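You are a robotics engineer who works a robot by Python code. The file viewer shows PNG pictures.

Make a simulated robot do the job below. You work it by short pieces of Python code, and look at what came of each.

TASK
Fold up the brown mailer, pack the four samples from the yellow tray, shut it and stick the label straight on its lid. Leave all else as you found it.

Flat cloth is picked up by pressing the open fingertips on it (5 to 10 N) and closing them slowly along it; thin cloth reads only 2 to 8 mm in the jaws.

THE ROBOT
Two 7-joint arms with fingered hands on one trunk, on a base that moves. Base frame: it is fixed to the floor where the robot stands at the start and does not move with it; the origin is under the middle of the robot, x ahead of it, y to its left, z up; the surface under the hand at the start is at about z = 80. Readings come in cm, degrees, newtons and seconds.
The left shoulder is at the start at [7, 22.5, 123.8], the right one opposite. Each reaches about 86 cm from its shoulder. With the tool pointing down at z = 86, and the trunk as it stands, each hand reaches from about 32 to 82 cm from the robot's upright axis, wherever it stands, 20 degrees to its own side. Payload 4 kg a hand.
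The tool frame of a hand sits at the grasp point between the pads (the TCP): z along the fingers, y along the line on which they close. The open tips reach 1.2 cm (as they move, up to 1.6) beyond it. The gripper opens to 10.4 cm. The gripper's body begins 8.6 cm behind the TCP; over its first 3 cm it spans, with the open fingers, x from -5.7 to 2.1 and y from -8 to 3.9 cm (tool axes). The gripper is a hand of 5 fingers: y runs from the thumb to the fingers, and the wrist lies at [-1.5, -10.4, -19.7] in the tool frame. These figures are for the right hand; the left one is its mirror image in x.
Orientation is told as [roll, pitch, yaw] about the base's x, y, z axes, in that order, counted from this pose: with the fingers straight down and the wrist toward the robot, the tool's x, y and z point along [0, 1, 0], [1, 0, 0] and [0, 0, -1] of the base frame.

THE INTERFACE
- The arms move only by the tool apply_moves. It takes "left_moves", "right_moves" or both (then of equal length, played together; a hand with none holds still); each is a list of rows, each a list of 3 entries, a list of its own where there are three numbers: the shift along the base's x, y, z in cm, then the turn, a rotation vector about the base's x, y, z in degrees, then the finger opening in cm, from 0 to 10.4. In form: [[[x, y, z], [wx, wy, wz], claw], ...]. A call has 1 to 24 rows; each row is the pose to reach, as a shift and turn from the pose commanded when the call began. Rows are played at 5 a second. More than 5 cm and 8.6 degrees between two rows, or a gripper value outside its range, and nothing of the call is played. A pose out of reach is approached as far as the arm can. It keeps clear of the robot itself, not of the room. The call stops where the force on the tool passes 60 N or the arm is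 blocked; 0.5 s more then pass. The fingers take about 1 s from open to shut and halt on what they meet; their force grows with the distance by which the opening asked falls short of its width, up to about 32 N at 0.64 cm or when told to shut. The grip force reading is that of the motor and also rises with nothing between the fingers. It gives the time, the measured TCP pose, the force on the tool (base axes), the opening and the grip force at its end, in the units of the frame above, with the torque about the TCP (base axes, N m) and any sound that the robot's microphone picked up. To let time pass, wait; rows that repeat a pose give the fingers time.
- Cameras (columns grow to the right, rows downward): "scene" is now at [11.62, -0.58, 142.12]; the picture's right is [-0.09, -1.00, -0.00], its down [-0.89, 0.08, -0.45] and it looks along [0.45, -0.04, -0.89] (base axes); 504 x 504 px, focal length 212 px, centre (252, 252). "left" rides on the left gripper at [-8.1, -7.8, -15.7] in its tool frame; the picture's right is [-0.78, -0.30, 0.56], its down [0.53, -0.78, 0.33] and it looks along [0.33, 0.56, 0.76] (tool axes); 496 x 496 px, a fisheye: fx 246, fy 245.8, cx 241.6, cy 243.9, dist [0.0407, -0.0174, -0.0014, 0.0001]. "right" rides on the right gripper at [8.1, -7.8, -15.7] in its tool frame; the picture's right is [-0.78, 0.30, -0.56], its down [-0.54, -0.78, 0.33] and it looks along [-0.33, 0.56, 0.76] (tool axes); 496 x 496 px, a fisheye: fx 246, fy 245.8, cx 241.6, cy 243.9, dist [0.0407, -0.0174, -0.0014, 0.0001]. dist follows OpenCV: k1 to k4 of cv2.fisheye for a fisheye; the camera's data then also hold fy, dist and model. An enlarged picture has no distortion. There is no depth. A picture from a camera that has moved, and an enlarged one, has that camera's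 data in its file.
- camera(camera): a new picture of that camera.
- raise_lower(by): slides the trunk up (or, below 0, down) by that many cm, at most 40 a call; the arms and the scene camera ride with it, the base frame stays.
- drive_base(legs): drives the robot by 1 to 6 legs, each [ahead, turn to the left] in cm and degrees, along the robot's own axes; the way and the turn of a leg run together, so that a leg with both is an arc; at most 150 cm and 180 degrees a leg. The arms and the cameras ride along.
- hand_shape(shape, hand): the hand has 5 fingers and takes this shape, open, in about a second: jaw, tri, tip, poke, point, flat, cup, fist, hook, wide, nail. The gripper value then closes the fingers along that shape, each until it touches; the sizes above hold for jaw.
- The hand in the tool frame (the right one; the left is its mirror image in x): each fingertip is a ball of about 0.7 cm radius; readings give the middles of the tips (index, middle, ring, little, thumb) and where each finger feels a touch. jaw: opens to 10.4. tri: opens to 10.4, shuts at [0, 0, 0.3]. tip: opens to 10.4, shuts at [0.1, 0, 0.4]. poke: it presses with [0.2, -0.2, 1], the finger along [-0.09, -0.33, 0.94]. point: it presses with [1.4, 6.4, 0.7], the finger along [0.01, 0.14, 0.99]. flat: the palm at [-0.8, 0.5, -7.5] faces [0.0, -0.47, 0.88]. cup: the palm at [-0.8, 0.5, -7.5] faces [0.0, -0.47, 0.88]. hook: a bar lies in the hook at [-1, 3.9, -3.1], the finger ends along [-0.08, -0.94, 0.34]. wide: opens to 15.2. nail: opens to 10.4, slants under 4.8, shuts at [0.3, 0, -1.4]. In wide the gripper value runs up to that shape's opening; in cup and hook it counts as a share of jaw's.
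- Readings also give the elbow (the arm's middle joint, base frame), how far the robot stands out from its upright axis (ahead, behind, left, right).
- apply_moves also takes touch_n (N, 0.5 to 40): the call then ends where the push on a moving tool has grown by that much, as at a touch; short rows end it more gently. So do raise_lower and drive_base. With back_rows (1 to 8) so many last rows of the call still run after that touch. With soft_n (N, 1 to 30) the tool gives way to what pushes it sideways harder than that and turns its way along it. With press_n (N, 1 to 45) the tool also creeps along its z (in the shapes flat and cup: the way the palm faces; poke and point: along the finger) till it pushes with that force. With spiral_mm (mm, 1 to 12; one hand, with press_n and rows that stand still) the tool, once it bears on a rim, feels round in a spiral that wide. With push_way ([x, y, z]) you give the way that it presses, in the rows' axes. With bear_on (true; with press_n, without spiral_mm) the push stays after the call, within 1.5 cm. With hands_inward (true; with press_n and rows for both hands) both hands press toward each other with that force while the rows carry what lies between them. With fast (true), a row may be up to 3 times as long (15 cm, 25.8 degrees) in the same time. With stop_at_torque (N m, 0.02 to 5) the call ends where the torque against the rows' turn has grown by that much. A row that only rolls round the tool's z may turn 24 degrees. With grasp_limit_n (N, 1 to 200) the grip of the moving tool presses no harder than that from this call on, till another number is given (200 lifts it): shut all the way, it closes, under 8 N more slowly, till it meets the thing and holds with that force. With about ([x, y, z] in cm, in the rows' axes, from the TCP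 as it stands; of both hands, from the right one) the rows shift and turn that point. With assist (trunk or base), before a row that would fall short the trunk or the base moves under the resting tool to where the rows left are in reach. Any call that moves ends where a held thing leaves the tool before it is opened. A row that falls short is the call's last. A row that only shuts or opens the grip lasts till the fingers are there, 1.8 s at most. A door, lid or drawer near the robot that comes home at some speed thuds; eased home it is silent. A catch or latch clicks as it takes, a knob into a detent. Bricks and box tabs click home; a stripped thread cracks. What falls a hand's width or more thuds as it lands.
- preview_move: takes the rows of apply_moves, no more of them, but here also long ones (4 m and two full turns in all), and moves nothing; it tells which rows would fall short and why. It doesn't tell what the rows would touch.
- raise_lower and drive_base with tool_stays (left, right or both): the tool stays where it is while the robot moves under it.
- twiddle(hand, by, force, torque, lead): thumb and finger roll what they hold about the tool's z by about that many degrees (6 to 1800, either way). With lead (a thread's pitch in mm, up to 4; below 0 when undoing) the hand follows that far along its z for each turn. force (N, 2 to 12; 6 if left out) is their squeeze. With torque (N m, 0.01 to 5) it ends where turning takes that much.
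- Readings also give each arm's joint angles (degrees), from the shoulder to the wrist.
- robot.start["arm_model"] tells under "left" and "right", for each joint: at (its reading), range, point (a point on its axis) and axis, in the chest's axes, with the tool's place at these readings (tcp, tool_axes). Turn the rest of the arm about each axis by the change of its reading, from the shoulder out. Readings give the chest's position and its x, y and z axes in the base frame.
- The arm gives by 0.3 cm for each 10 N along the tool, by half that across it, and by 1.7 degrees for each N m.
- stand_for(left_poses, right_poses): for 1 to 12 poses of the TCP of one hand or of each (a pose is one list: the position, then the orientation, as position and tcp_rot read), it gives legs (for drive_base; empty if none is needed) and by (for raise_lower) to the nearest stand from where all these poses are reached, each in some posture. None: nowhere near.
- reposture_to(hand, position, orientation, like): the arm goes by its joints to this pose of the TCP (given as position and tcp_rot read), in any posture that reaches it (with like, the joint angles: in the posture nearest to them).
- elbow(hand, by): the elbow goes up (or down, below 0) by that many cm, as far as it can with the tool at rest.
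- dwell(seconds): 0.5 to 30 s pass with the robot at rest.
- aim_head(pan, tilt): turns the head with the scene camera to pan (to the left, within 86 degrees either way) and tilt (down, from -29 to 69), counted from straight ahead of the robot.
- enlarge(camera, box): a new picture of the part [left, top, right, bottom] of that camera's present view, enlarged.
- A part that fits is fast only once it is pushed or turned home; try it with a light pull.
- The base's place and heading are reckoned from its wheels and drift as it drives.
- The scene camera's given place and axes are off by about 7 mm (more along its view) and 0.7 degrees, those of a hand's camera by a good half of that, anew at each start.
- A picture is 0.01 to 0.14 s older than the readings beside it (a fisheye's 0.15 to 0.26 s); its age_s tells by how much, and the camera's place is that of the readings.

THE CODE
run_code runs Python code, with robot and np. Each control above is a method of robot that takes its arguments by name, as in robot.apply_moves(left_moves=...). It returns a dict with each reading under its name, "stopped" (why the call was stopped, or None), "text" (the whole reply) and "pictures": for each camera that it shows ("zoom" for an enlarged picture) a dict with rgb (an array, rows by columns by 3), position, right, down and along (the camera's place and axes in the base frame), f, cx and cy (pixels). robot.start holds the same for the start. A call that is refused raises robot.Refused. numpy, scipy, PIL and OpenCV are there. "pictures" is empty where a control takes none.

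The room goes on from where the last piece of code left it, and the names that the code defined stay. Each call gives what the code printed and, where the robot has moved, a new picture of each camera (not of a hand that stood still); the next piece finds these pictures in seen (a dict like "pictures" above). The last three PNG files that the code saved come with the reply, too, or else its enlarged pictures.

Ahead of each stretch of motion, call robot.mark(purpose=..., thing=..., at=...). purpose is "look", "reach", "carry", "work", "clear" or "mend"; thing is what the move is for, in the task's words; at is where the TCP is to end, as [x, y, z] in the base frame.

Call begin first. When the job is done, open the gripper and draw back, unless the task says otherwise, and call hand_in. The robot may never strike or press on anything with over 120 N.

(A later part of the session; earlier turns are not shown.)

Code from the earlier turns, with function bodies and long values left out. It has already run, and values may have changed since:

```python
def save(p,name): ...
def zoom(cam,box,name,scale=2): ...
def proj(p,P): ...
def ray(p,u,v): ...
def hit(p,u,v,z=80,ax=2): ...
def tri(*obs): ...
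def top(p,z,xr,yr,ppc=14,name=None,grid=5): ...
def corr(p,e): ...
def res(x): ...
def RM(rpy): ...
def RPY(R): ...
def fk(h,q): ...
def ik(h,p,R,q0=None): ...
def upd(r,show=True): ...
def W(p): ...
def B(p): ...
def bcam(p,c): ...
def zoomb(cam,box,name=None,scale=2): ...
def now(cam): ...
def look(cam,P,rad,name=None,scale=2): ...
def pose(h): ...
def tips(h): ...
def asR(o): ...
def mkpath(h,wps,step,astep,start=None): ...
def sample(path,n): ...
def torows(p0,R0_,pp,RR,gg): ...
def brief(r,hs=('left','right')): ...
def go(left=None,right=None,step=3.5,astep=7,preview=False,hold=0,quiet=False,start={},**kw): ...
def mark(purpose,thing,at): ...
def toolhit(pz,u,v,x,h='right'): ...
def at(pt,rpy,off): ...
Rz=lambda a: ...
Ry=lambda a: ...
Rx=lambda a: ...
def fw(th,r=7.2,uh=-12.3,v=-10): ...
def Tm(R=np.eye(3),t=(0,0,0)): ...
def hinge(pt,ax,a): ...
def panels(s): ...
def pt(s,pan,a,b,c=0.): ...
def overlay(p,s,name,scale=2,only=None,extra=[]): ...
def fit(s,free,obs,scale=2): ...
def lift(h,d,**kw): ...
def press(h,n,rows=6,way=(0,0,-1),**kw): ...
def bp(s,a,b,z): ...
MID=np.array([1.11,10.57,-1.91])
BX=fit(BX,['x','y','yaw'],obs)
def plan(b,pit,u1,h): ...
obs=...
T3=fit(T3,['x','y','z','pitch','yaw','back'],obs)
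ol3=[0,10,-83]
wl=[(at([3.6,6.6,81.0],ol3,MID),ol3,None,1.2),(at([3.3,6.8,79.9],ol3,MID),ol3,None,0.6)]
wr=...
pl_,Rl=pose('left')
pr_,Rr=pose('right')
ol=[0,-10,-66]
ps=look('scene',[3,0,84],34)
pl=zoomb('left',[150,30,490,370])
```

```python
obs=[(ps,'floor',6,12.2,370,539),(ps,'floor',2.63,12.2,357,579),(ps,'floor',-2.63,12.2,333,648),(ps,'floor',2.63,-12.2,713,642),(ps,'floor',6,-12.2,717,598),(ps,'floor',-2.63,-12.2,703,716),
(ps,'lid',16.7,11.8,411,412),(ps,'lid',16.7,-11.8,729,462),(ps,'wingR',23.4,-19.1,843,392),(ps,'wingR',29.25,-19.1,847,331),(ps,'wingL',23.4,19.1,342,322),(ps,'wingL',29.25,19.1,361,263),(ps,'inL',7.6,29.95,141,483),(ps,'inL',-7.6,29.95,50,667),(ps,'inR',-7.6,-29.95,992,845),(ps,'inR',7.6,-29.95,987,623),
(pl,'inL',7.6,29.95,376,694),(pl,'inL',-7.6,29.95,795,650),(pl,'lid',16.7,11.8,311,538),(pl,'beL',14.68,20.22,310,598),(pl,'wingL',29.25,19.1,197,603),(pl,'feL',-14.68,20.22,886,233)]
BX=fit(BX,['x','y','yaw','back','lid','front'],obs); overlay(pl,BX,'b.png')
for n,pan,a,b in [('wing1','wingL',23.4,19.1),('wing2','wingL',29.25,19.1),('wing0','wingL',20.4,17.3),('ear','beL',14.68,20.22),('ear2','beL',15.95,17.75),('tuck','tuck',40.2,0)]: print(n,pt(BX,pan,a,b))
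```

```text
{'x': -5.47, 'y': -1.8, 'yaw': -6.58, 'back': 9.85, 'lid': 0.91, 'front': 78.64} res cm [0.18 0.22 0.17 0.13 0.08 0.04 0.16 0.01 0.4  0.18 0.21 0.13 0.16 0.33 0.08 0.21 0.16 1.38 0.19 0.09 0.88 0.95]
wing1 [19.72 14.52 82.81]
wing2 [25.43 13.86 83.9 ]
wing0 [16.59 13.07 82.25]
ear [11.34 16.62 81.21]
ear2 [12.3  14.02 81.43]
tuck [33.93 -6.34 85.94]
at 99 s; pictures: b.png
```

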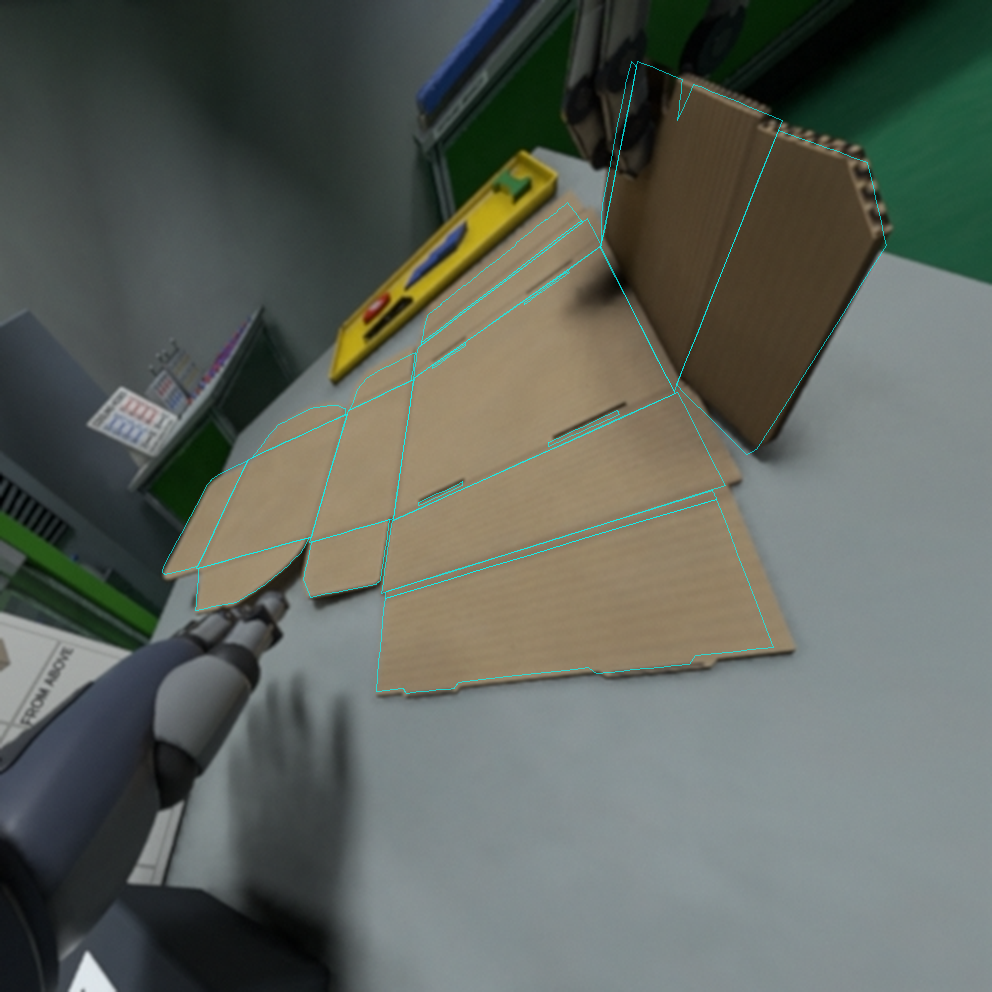

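```python
mark('work','brown mailer',[-14.8,-2.6,86.5])
r=go(None,[([-14.7,-2.4,86.8],[0,-10,8]),([-14.9,-2.2,86.4],[0,-10,15])],astep=4,hold=2)
BX.update(yaw=1,x=-5.8,y=-0.3)
ps=look('scene',[3,0,84],34); overlay(ps,BX,'a.png')
```

```text
t 100.1 stopped: None
  left [ 9.44 32.18 83.1 ] [ -0.3  -9.1 -66. ] F [-0.32  0.43  0.1 ] T [-0.02 -0.01  0.02] w 0.0 gf 0.0 q [ 37.  37. -12.  50.  83. -83. -86.]
  right [-15.06  -2.39  86.35] [-0.3 -9.9 14.4] F [-0.31 -0.39  0.6 ] T [ 0.02 -0.08 -0.11] w 0.21 gf 29.7 q [ 10.  13. -70. 126. -24. -90.  52.]
  | left_mean force: [0.21, 0.29, -0.11]
  | right_mean force: [-0.29, -0.06, 0.43]
  | right_touch: [[0.74, 0.38, 0.28], [-0.98, 0.02, 0.31], [-2.58, -0.42, -0.21], -, [0.01, -0.08, 0.1]]
  | right joints allow a turn about the tool's z of: [50.0, -290.0]
at 100 s; pictures: scene, right, a.png
```

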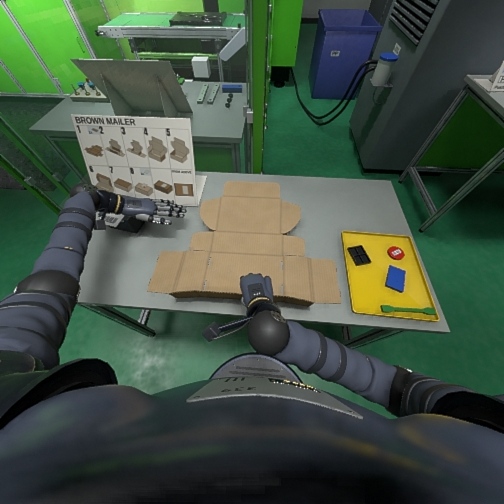

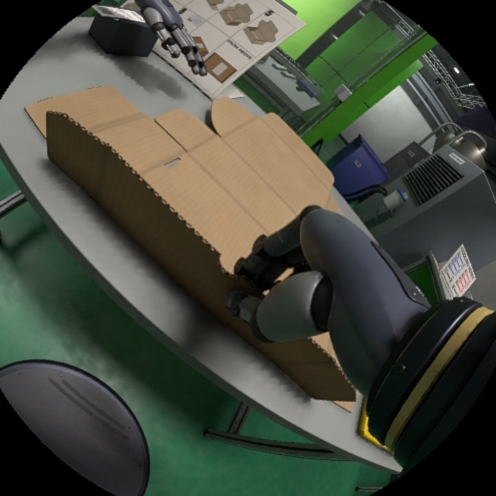

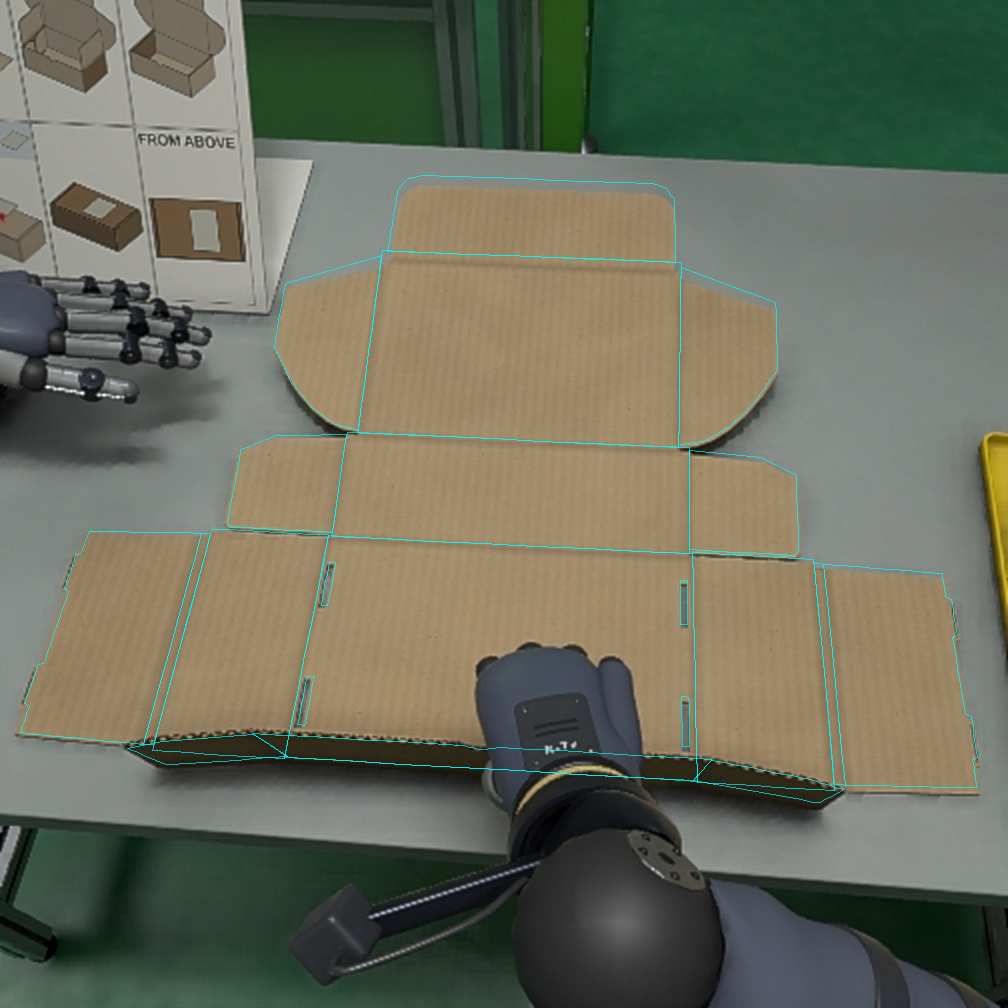

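```python
BX.update(x=-5.85,y=-0.3,yaw=0.8,back=8.5,front=74); Y=0.8; oh=[0,0,4]
ol=[0,-12,-68]
mark('reach','brown mailer',bp(BX,-2.3,0,81.45))
p,R=pose('right')
r=go(None,[(p,[0,-10,10],3.0)],quiet=True)
r=go([(at([16.3,22.3,83],ol,MID),ol),(at([16.8,21.0,80.95],ol,MID),ol)],[(p+[0,0,3.6],[0,-8,8],3.0),(bp(BX,-4.5,-0.6,89.6),[0,-3,5],2),(bp(BX,-2.4,0,85),oh,1.5),(bp(BX,-2.3,0,81.9),oh)],step=2.5,quiet=True)
r=go(None,[(bp(BX,-2.3,0,81.0),oh,None,0.4)],touch_n=4,quiet=True)
press('right',16,rows=4)
mark('reach','brown mailer',at([19.0,15.2,80.95],ol,MID))
r=go([(at([19.0,15.2,80.95],ol,MID),ol,None,1.0)],None,hold=1); print(tips('left'),tips('right'))
ps=look('scene',[3,0,84],34); overlay(ps,BX,'a.png'); ps1=look('scene',[15,16,83],12,'b.png')
```

```text
t 105.7 stopped: None
  right [-7.82 -0.5  81.4 ] [ 0.6 -0.7  3.9] F [ 1.76 -2.74 14.6 ] T [ 0.11 -0.23 -0.06] w 1.47 gf 0.0 q [ 14.   3. -58. 106. -17. -88.  53.]
  | left_mean force: [0.08, -0.27, 0.16]
  | right_mean force: [0.9, -1.36, 10.52]
  | right_still pressing with: 16
  | right_touch: [[1.02, 1.41, 1.04], [-1.03, 1.11, 1.21], -, -, -]
  | right joints allow a turn about the tool's z of: [20.0, -250.0]
t 107.3 stopped: None
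  left [14.24 24.04 77.02] [  0.1 -12.2 -67.8] F [-1.82  2.93  0.3 ] T [-0.17 -0.11  0.  ] w 9.59 gf 0.0 q [  49.   23.  -14.   22.   79.  -75. -100.]
  right [-7.94 -0.4  81.54] [ 0.6 -0.8  3.9] F [ 1.15 -1.97 15.6 ] T [ 0.07 -0.24 -0.02] w 1.45 gf 0.0 q [ 14.   3. -58. 106. -17. -88.  53.]
  | left_touch: [[-1.07, 9.55, -1.84], [1.39, 11.37, -1.69], -, -, -]
  | right_still pressing with: 16
  | right_touch: [[0.97, 1.51, 1.12], [-0.97, 1.29, 1.22], -, -, -]
  | left joints allow a turn about the tool's z of: [0.0, -190.0]
[[16.48 15.41 81.56]
 [18.95 15.29 81.03]
 [20.7  16.85 81.48]
 [21.84 19.97 82.34]
 [12.26 18.41 82.76]] [[-6.45  0.31 81.14]
 [-6.29 -1.38 81.12]
 [-6.26 -3.04 81.47]
 [-5.97 -4.45 82.74]
 [-9.39 -0.45 81.17]]
at 107 s; pictures: scene, right, left, a.png, b.png
```

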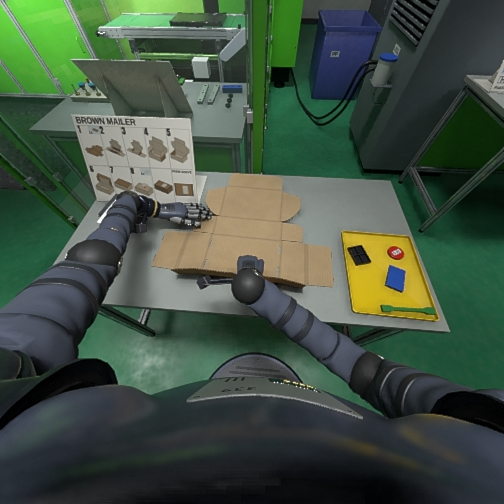

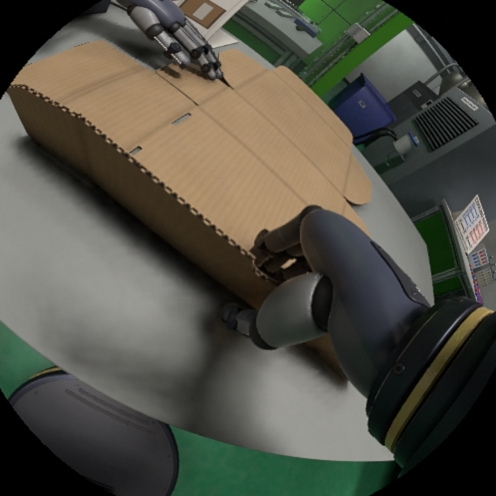

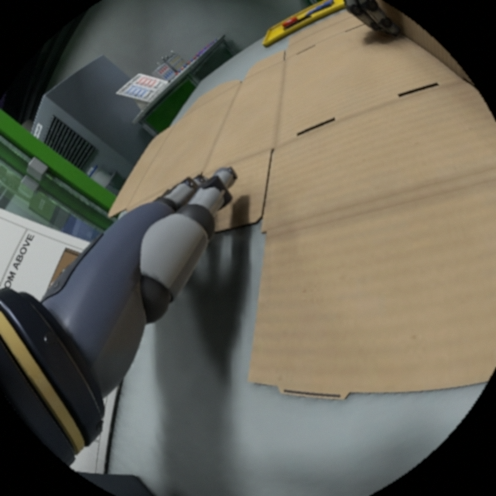

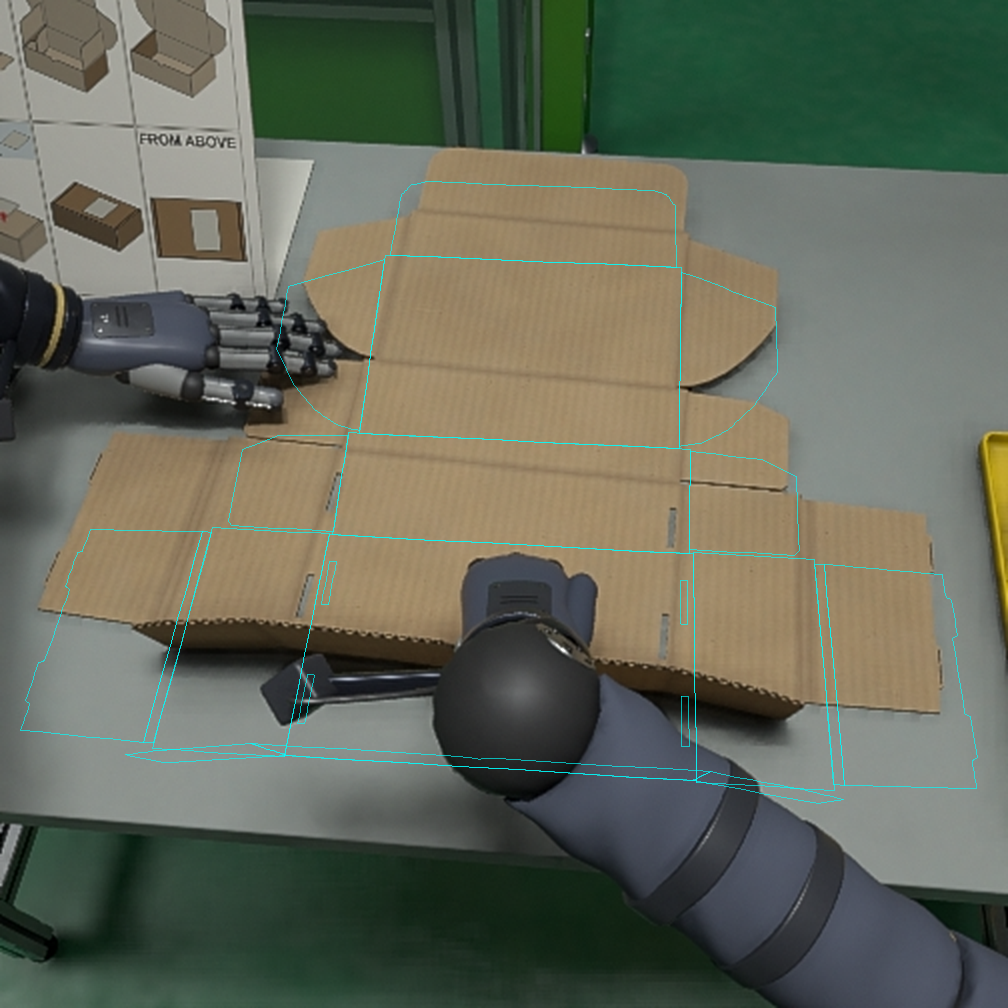

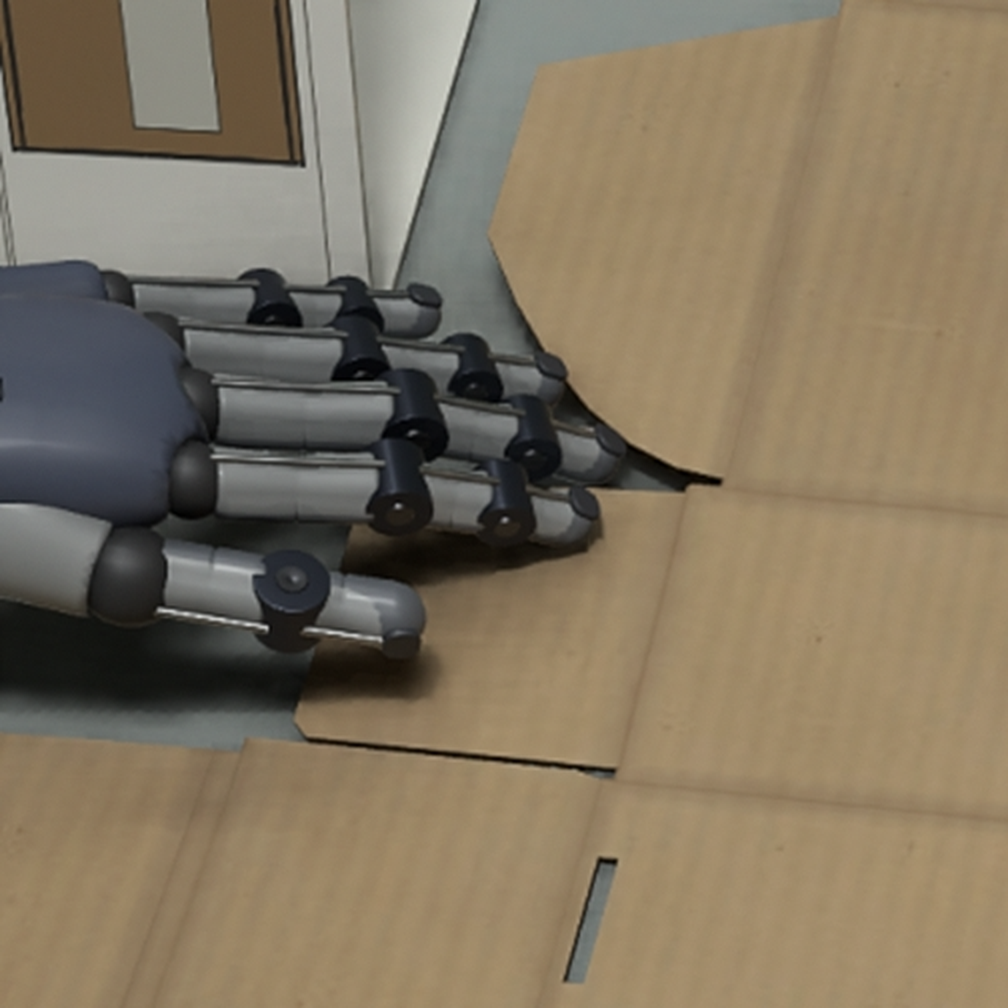

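```python
obs=[(ps,'floor',6,12.2,340,472),(ps,'floor',2.63,12.2,328,510),(ps,'floor',-2.63,12.2,311,575),(ps,'floor',-6,12.2,299,617),(ps,'floor',2.63,-12.2,671,548),(ps,'floor',6,-12.2,673,508),(ps,'floor',-2.63,-12.2,666,615),
(ps,'lid',16.7,11.8,373,357),(ps,'lid',16.7,-11.8,681,387),(ps,'wingR',23.4,-19.1,775,320),(ps,'wingR',29.25,-19.1,777,270),(ps,'wingL',23.4,19.1,305,283),(ps,'wingL',29.25,19.1,320,231),(ps,'inL',7.6,29.95,113,433),(ps,'inL',-7.6,29.95,38,608),(ps,'inR',-7.6,-29.95,940,712),(ps,'inR',7.6,-29.95,924,514)]
BX=fit(BX,['x','y','yaw','back'],obs)
pr=zoomb('right',[60,100,380,420]); overlay(pr,BX,'a.png')
p,R=pose('right')
r_=go(None,[(p+[0,0,0.5],None),(p+[-7.6,0,0.5],None)],preview=True)
```

```text
{'x': 0.93, 'y': 0.93, 'yaw': -2.84, 'back': 4.7} res cm [0.11 0.17 0.11 0.08 0.11 0.04 0.16 0.22 0.34 0.52 0.09 0.15 0.13 0.25 0.16 0.13 0.12]
3 rows; every row is in reach
right fingertips at the last pose, as now bent (base frame): [[29.1, -1.4, 80.6], [28.9, -3.1, 80.6], [28.5, -4.6, 81.0], [28.4, -6.2, 82.2], [26.1, -1.4, 80.7]]
at 107 s; pictures: scene, a.png
```

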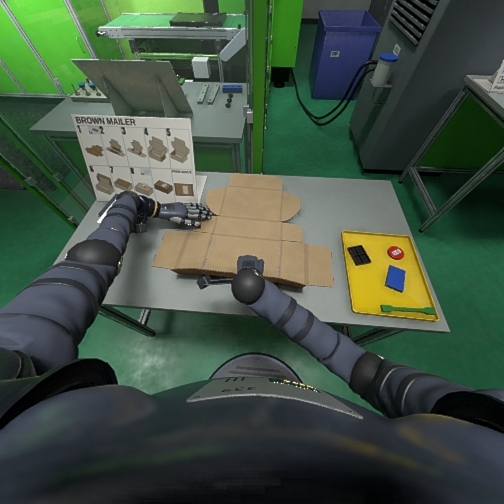

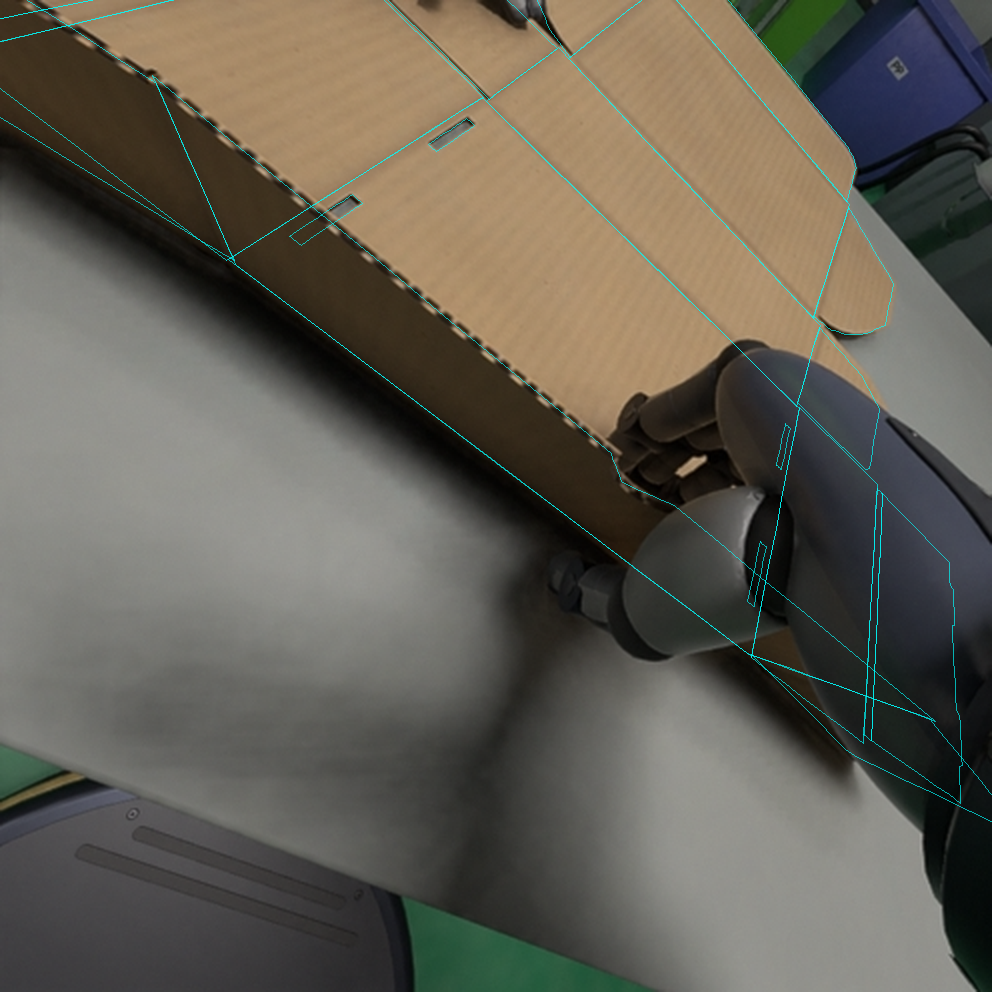

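```python
mark('mend','brown mailer',[-14.7,-0.8,81.9])
pl_,Rl=pose('left')
r=go([(pl_+[-0.3,0.6,1.3],None),(at([15.8,22.6,83],ol,MID),ol)],None,step=2,quiet=True)
p,R=pose('right')
r=go(None,[(p+[0,0,0.9],None,None,0.5),(p+[-7.2,-0.6,0.9],None,None,1.3)],hold=2)
BX.update(x=-5.8,y=0.3)
ps=look('scene',[3,0,84],34); overlay(ps,BX,'a.png'); pl=zoomb('left',[120,60,380,320]); overlay(pl,BX,'b.png')
```

```text
t 112.7 stopped: None
  left [11.22 31.33 78.69] [ -0.1 -11.6 -68.4] F [-0.72 -0.4   0.  ] T [-0.01 -0.01 -0.03] w 0.0 gf 0.1 q [  48.   31.  -12.   24.   80.  -82. -103.]
  right [-15.22  -1.    81.56] [ 0.4 -0.1  4. ] F [-0.02 -0.32  1.3 ] T [ 0.   -0.01 -0.02] w 1.39 gf 0.0 q [  6.   5. -65. 115. -24. -94.  56.]
  | left_mean force: [-0.14, 0.16, -0.04]
  | right_mean force: [-0.19, 0.11, 0.58]
  | right_touch: [[0.79, 1.12, 0.89], [-0.69, 1.3, 1.18], -, -, [0.73, -1.89, -6.44]]
  | right joints allow a turn about the tool's z of: [30.0, -270.0]
at 113 s; pictures: scene, right, left, a.png, b.png
```

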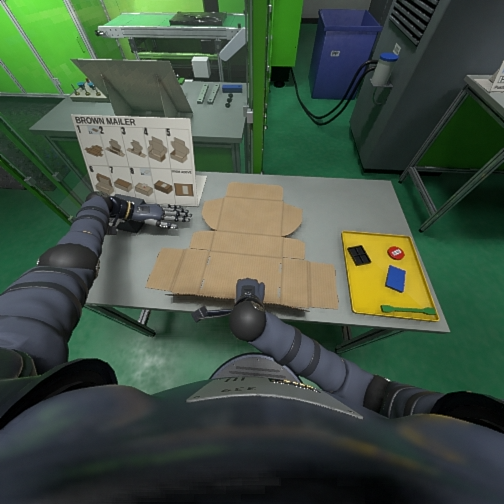

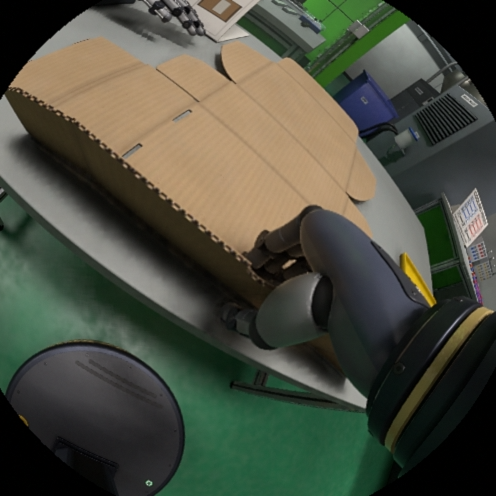

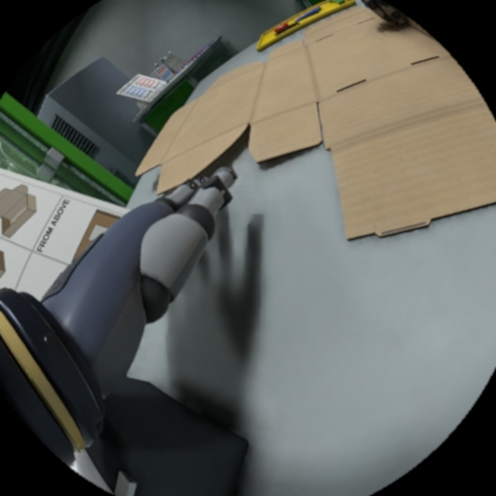

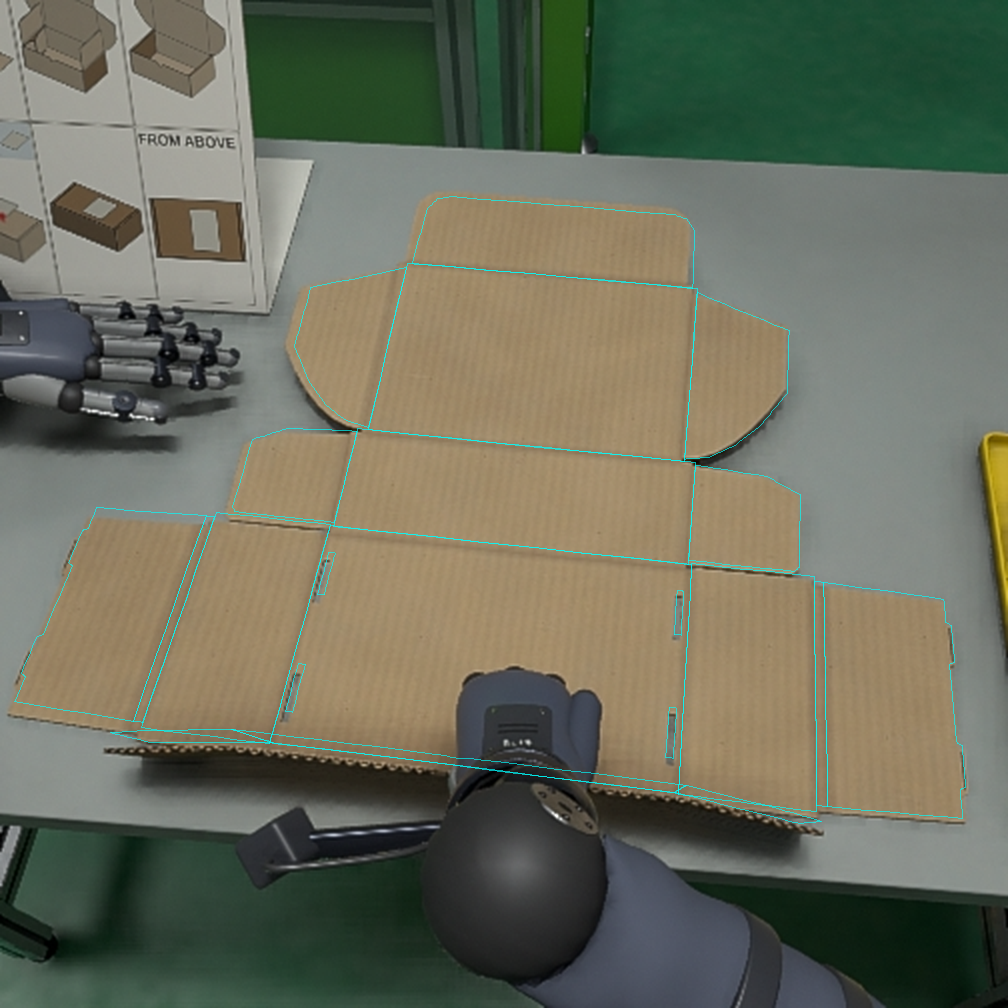

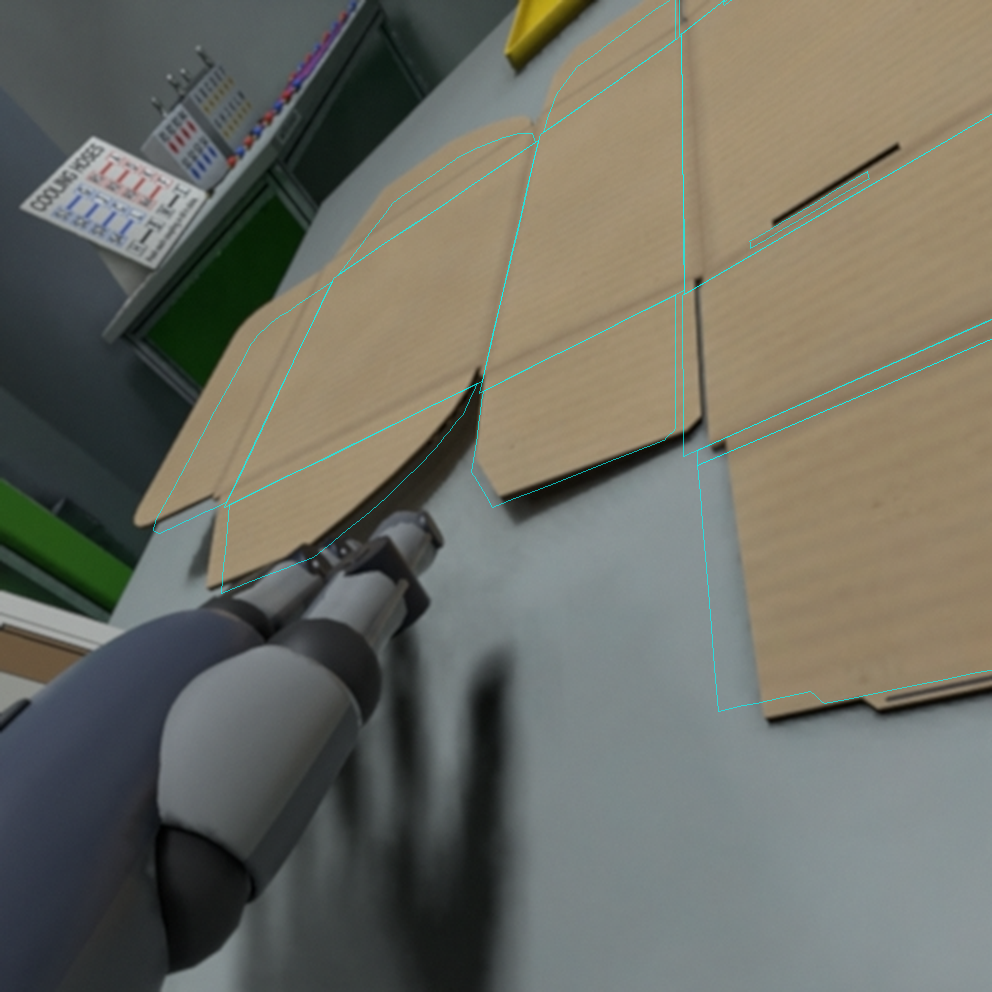

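```python
obs=[(ps,'floor',6,12.2,329,554),(ps,'floor',2.63,12.2,315,599),(ps,'floor',-2.63,12.2,297,669),(ps,'floor',-6,12.2,284,720),(ps,'floor',2.63,-12.2,677,638),(ps,'floor',6,-12.2,679,594),(ps,'floor',-2.63,-12.2,672,711),(ps,'floor',-6,-12.2,670,764),
(ps,'lid',16.7,11.8,363,429),(ps,'lid',16.7,-11.8,683,459),(ps,'wingR',23.4,-19.1,787,389),(ps,'wingR',29.25,-19.1,790,328),(ps,'wingL',23.4,19.1,285,345),(ps,'wingL',29.25,19.1,302,287),(ps,'inL',7.6,29.95,95,518),(ps,'inL',-7.6,29.95,8,714),(ps,'inR',-7.6,-29.95,966,822),(ps,'inR',7.6,-29.95,945,599),
(pl,'inL',7.6,29.95,767,717),(pl,'lid',16.7,11.8,479,367),(pl,'beL',14.68,20.22,499,495),(pl,'wingL',29.25,19.1,207,587),(pl,'floor',6,12.2,773,222),(pl,'floor',2.63,12.2,899,146),(pl,'beL',8.5,12.6,698,278)]
T=fit(BX,['x','y','z','yaw','pitch','back'],obs)
for n,pan,a,b in [('wing1','wingL',23.4,19.1),('wing2','wingL',29.25,19.1),('wing0','wingL',20.4,17.3),('hb','floor',8.2,0),('hf','floor',-8.2,0),('tuck','tuck',40.2,0)]: print(n,pt(T,pan,a,b))
print(tri((ps,302/2,287/2),(pl,207/2,587/2)),tri((ps,95/2,518/2),(pl,767/2,717/2)),tips('right'))
```

```text
{'x': -6.38, 'y': 0.37, 'z': 0.35, 'yaw': -2.24, 'pitch': 0.22, 'back': 6.83} res cm [0.36 0.17 0.17 0.07 0.03 0.02 0.09 0.1  0.1  0.07 0.14 0.3  0.16 0.1  0.49 0.12 0.06 0.12 0.45 0.2  0.22 0.43 0.11 0.22 0.23]
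wing1 [17.63 18.55 82.28]
wing2 [23.43 18.32 83.04]
wing0 [14.59 16.86 81.88]
hb [ 1.81  0.05 80.42]
hf [-14.57   0.69  80.48]
tuck [33.53 -1.19 84.48]
(array([23.74, 18.45, 82.8 ]), [0.14, 0.14]) (array([ 2.53, 29.94, 79.69]), [0.11, 0.11]) [[-13.78  -0.32  81.17]
 [-13.68  -2.    81.17]
 [-13.54  -3.63  81.48]
 [-13.23  -5.04  82.75]
 [-16.77  -1.04  81.27]]
at 113 s; pictures: none, as the robot has not moved
```

```python
p,R=pose('right')
mark('reach','brown mailer',[-12.0,-0.6,81.8])
r=go(None,[([-13.6,-0.8,82.2],[0,3,1],5.0,0.6),([-12.0,-0.6,82.25],[0,5,-1],8.2,0.6)],hold=2,quiet=True)
r=go(None,[(pose('right')[0]+[0,0,-1.0],None,None,0.35)],touch_n=4,quiet=True)
press('right',17,rows=5); print(tips('right'))
BX.update(x=-6.3,y=0.4,yaw=-2.3,back=7)
ps=look('scene',[3,0,84],34); overlay(ps,BX,'a.png'); pl=zoomb('left',[120,60,380,320]); overlay(pl,BX,'b.png')
```

```text
t 117.0 stopped: None
  right [-12.03  -0.53  81.81] [ 0.  4. -1.] F [-1.45 -1.94 16.5 ] T [-0.15 -0.67 -0.1 ] w 8.11 gf 0.1 q [ 10.   0. -59. 109. -20. -96.  55.]
  | left_mean force: [0.01, 0.19, -0.43]
  | right_mean force: [-1.69, -1.08, 12.3]
  | right_still pressing with: 17
  | right_touch: [-, [-0.9, 4.83, 1.11], -, -, [0.84, -2.98, -6.18]]
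  | right joints allow a turn about the tool's z of: [20.0, -260.0]
[[ -7.2   -0.04  81.07]
 [ -7.38  -1.66  81.17]
 [ -7.28  -3.29  81.44]
 [ -7.41  -4.75  82.89]
 [-16.95  -0.5   81.86]]
at 117 s; pictures: scene, right, a.png, b.png
```

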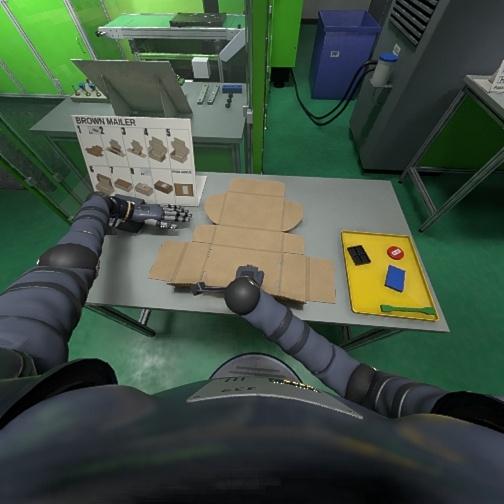

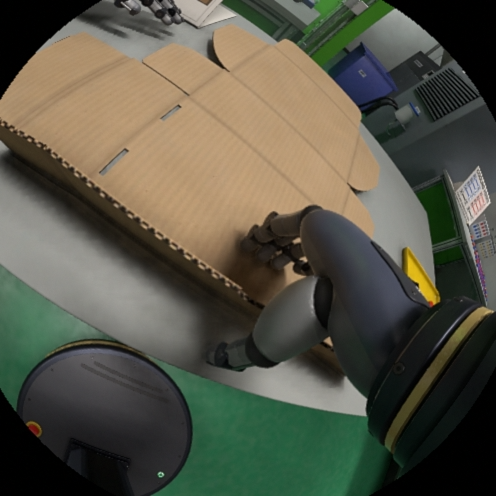

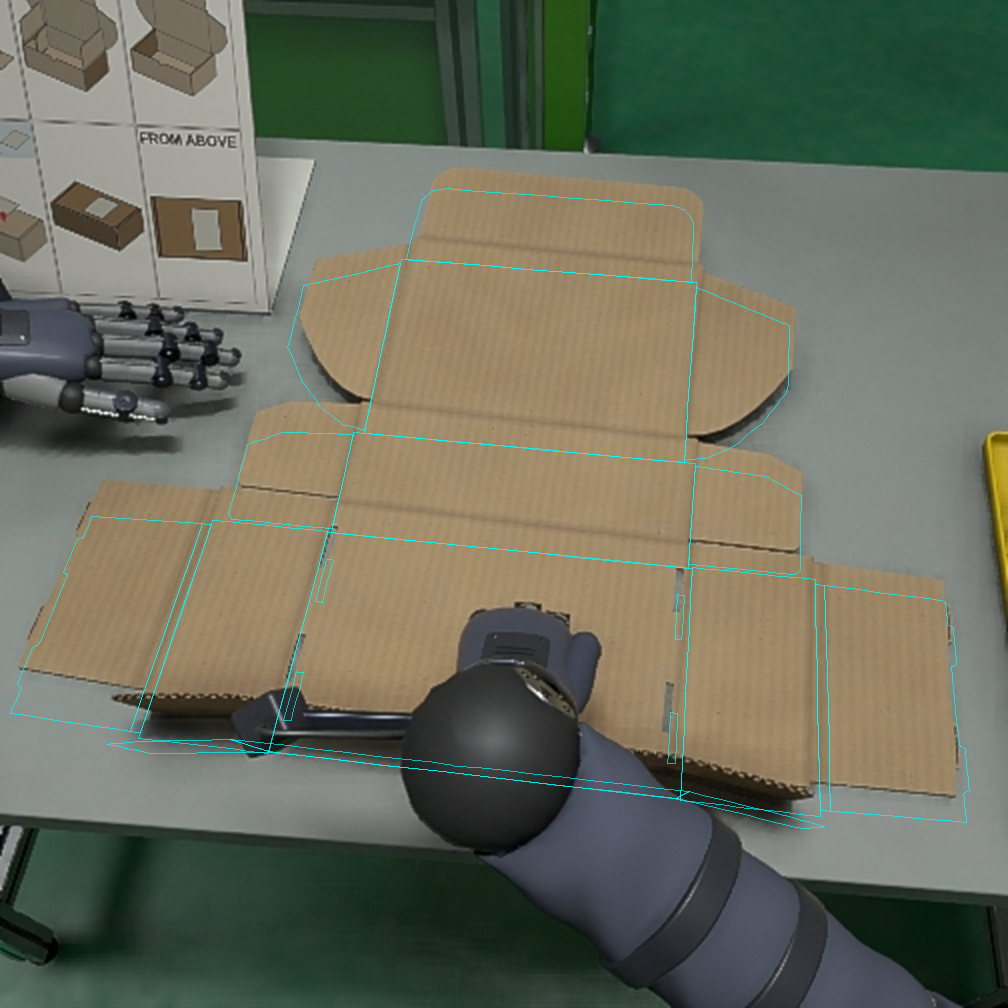

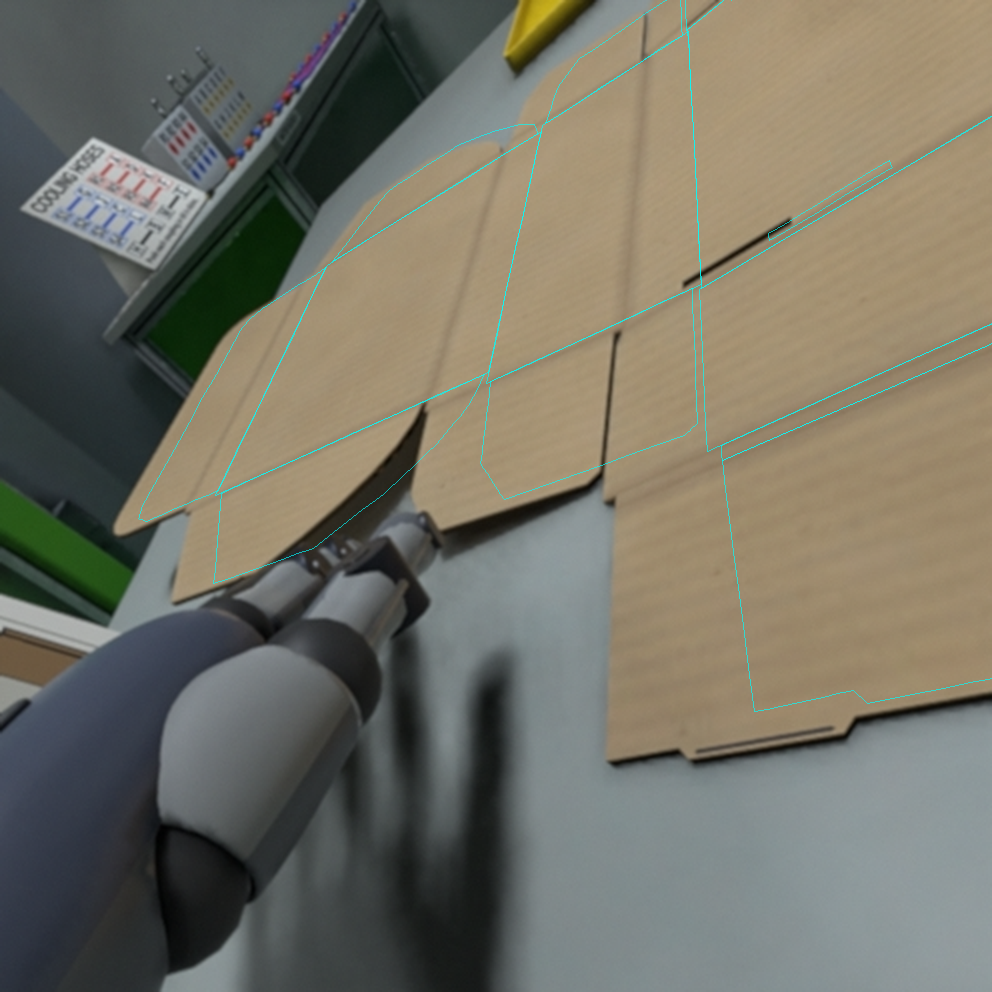

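```python
w=[([-13.3,-0.7,82.2],[0,1,1],1.5,0.6),([-16.4,-0.9,82.2],[0,0,3],1.5,1.0)]
r_=go(None,w+[([-16.2,-0.9,81.8],[0,5,1],10.4)],preview=True)
if 'every row' in r_['text']:
    mark('mend','brown mailer',[-16.2,-0.9,81.8])
    lift('right',[0,0,1.3])
    r=go(None,w,quiet=True,hold=1)
    r=go(None,[([-16.3,-0.9,82.4],[0,5,1],10.4)],hold=2,quiet=True)
    r=go(None,[(pose('right')[0]+[0,0,-1.1],None,None,0.35)],touch_n=4,quiet=True)
    press('right',18,rows=5); print(tips('right'))
    BX.update(x=-7,y=0.2,yaw=-2.3,back=7)
    ps=look('scene',[3,0,84],34); overlay(ps,BX,'a.png'); pl=zoomb('left',[120,60,380,320]); overlay(pl,BX,'b.png')
```

```text
10 rows; every row is in reach
right fingertips at the last pose, as now bent (base frame): [[31.6, -2.7, 80.0], [31.1, -4.3, 80.1], [30.8, -5.9, 80.4], [30.4, -7.3, 81.8], [22.1, -0.9, 81.2]]
t 123.8 stopped: None
  right [-16.17  -0.76  81.91] [0.1 3.2 1.3] F [-2.53 -1.4  17.4 ] T [-0.14 -0.99 -0.06] w 10.28 gf 0.1 q [  5.   3. -63. 115. -24. -97.  56.]
  | left_mean force: [-0.06, 0.13, -0.06]
  | right_mean force: [-1.86, 0.14, 12.07]
  | right_still pressing with: 18
  | right_touch: [-, [-0.99, 6.08, 1.11], -, -, -]
  | right joints allow a turn about the tool's z of: [20.0, -270.0]
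[[-10.45   0.07  81.31]
 [-10.23  -1.73  81.25]
 [-10.09  -3.35  81.63]
 [-10.16  -4.98  83.47]
 [-22.12  -0.88  82.04]]
at 124 s; pictures: scene, right, a.png, b.png
```

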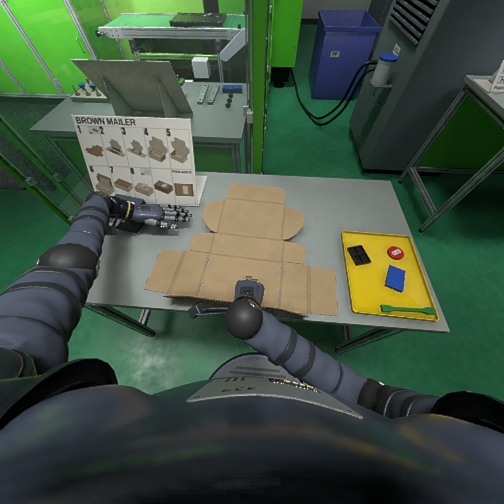

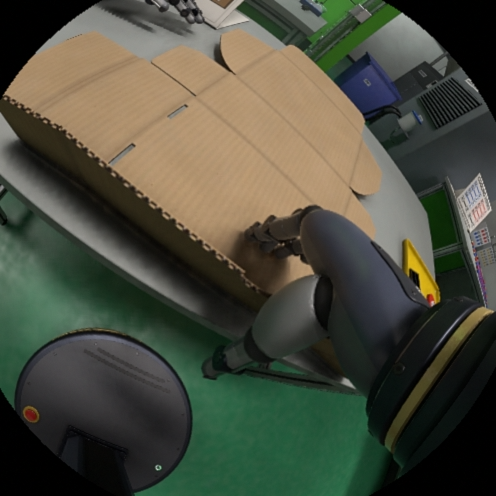

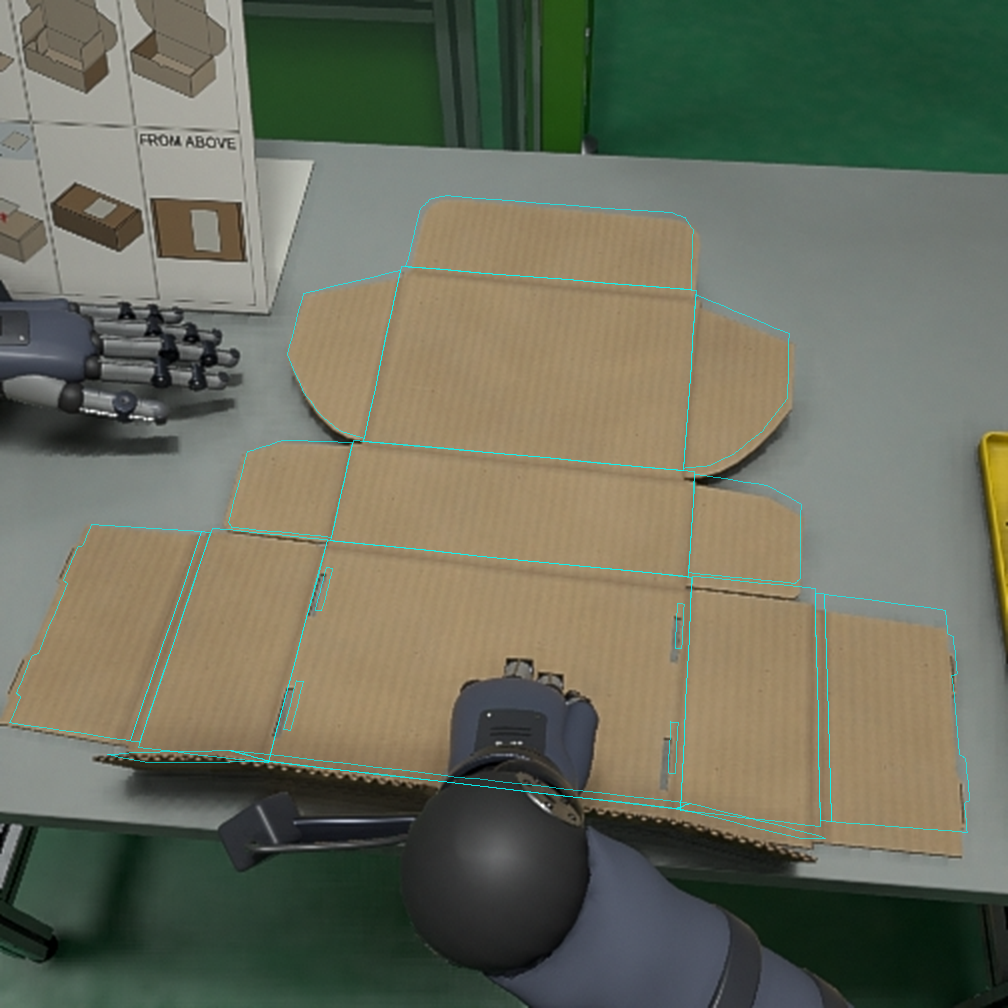

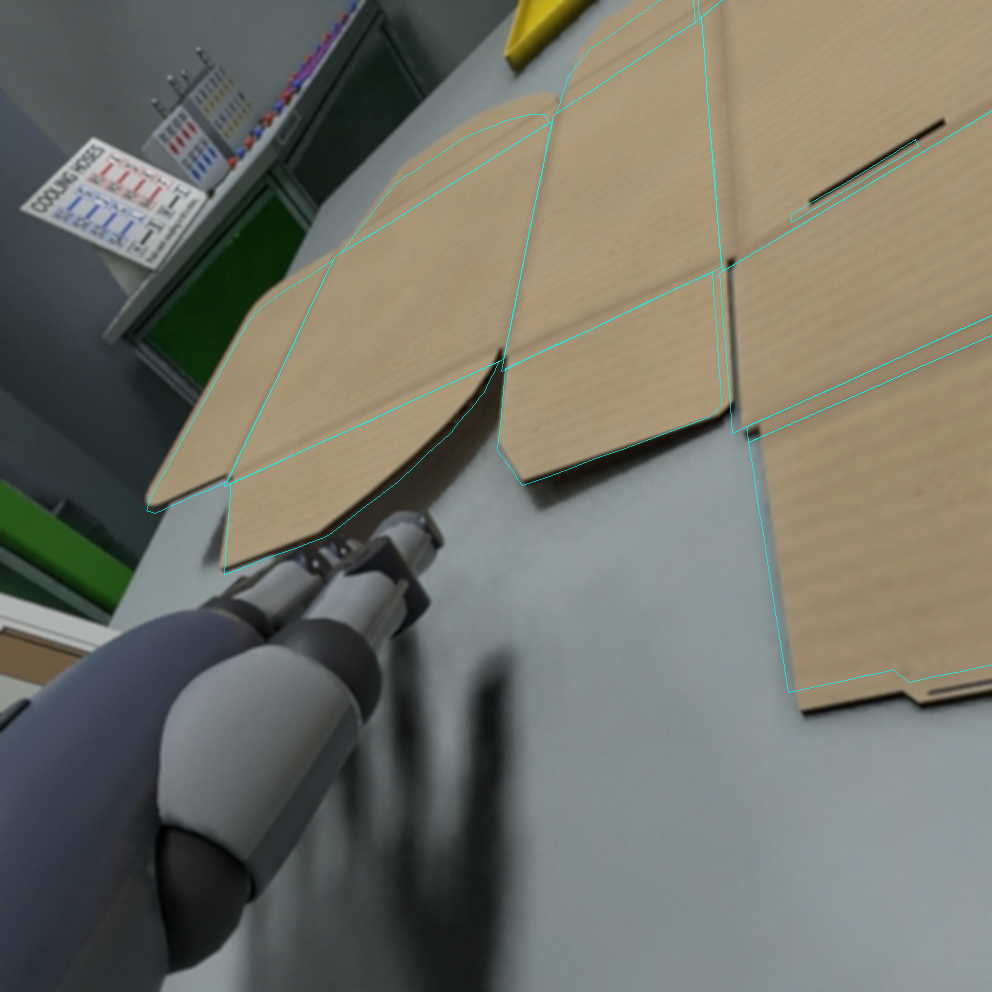

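```python
BX.update(x=-7.55,y=0.5,yaw=-3.2,back=7,front=68)
ol=[6,-12,-67]
w=[(at([16.7,21.0,81.6],ol,MID),ol),(at([17.3,19.7,80.95],ol,MID),ol,None,0.8),(at([19.45,14.6,80.95],ol,MID),ol,None,0.9)]
r_=go(w,None,preview=True)
if 'every row' in r_['text']:
    mark('reach','brown mailer',w[-1][0])
    r=go(w,None,hold=1); print(tips('left'))
    ps=look('scene',[3,0,84],34); overlay(ps,BX,'a.png'); ps1=look('scene',[15,16,83],12,'b.png')
```

```text
10 rows; every row is in reach
left fingertips at the last pose, as now bent (base frame): [[62.9, 4.3, 81.2], [65.4, 3.7, 81.2], [67.4, 4.9, 81.6], [69.1, 7.6, 82.7], [59.3, 8.3, 82.2]]
t 126.5 stopped: None
  left [14.86 23.43 76.98] [  6.1 -12.  -67. ] F [-0.23  0.46 -1.6 ] T [-0.03 -0.01  0.03] w 0.0 gf 0.1 q [ 40.  24. -12.  37.  77. -70. -96.]
  right [-16.16  -0.75  81.96] [0.1 2.8 1.4] F [-3.76 -1.83 17.1 ] T [-0.19 -1.03 -0.16] w 10.37 gf 0.0 q [  5.   3. -63. 115. -24. -97.  56.]
  | left_touch: [-, [0.63, 6.98, -6.24], -, -, -]
  | right_still pressing with: 18
  | right_touch: [-, [-0.85, 6.28, 0.98], -, -, -]
  | left joints allow a turn about the tool's z of: [10.0, -200.0]
[[17.   14.5  81.36]
 [19.5  14.5  81.21]
 [21.14 16.28 81.73]
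 [22.08 19.4  82.82]
 [12.57 17.49 82.28]]
at 126 s; pictures: scene, left, a.png, b.png
```

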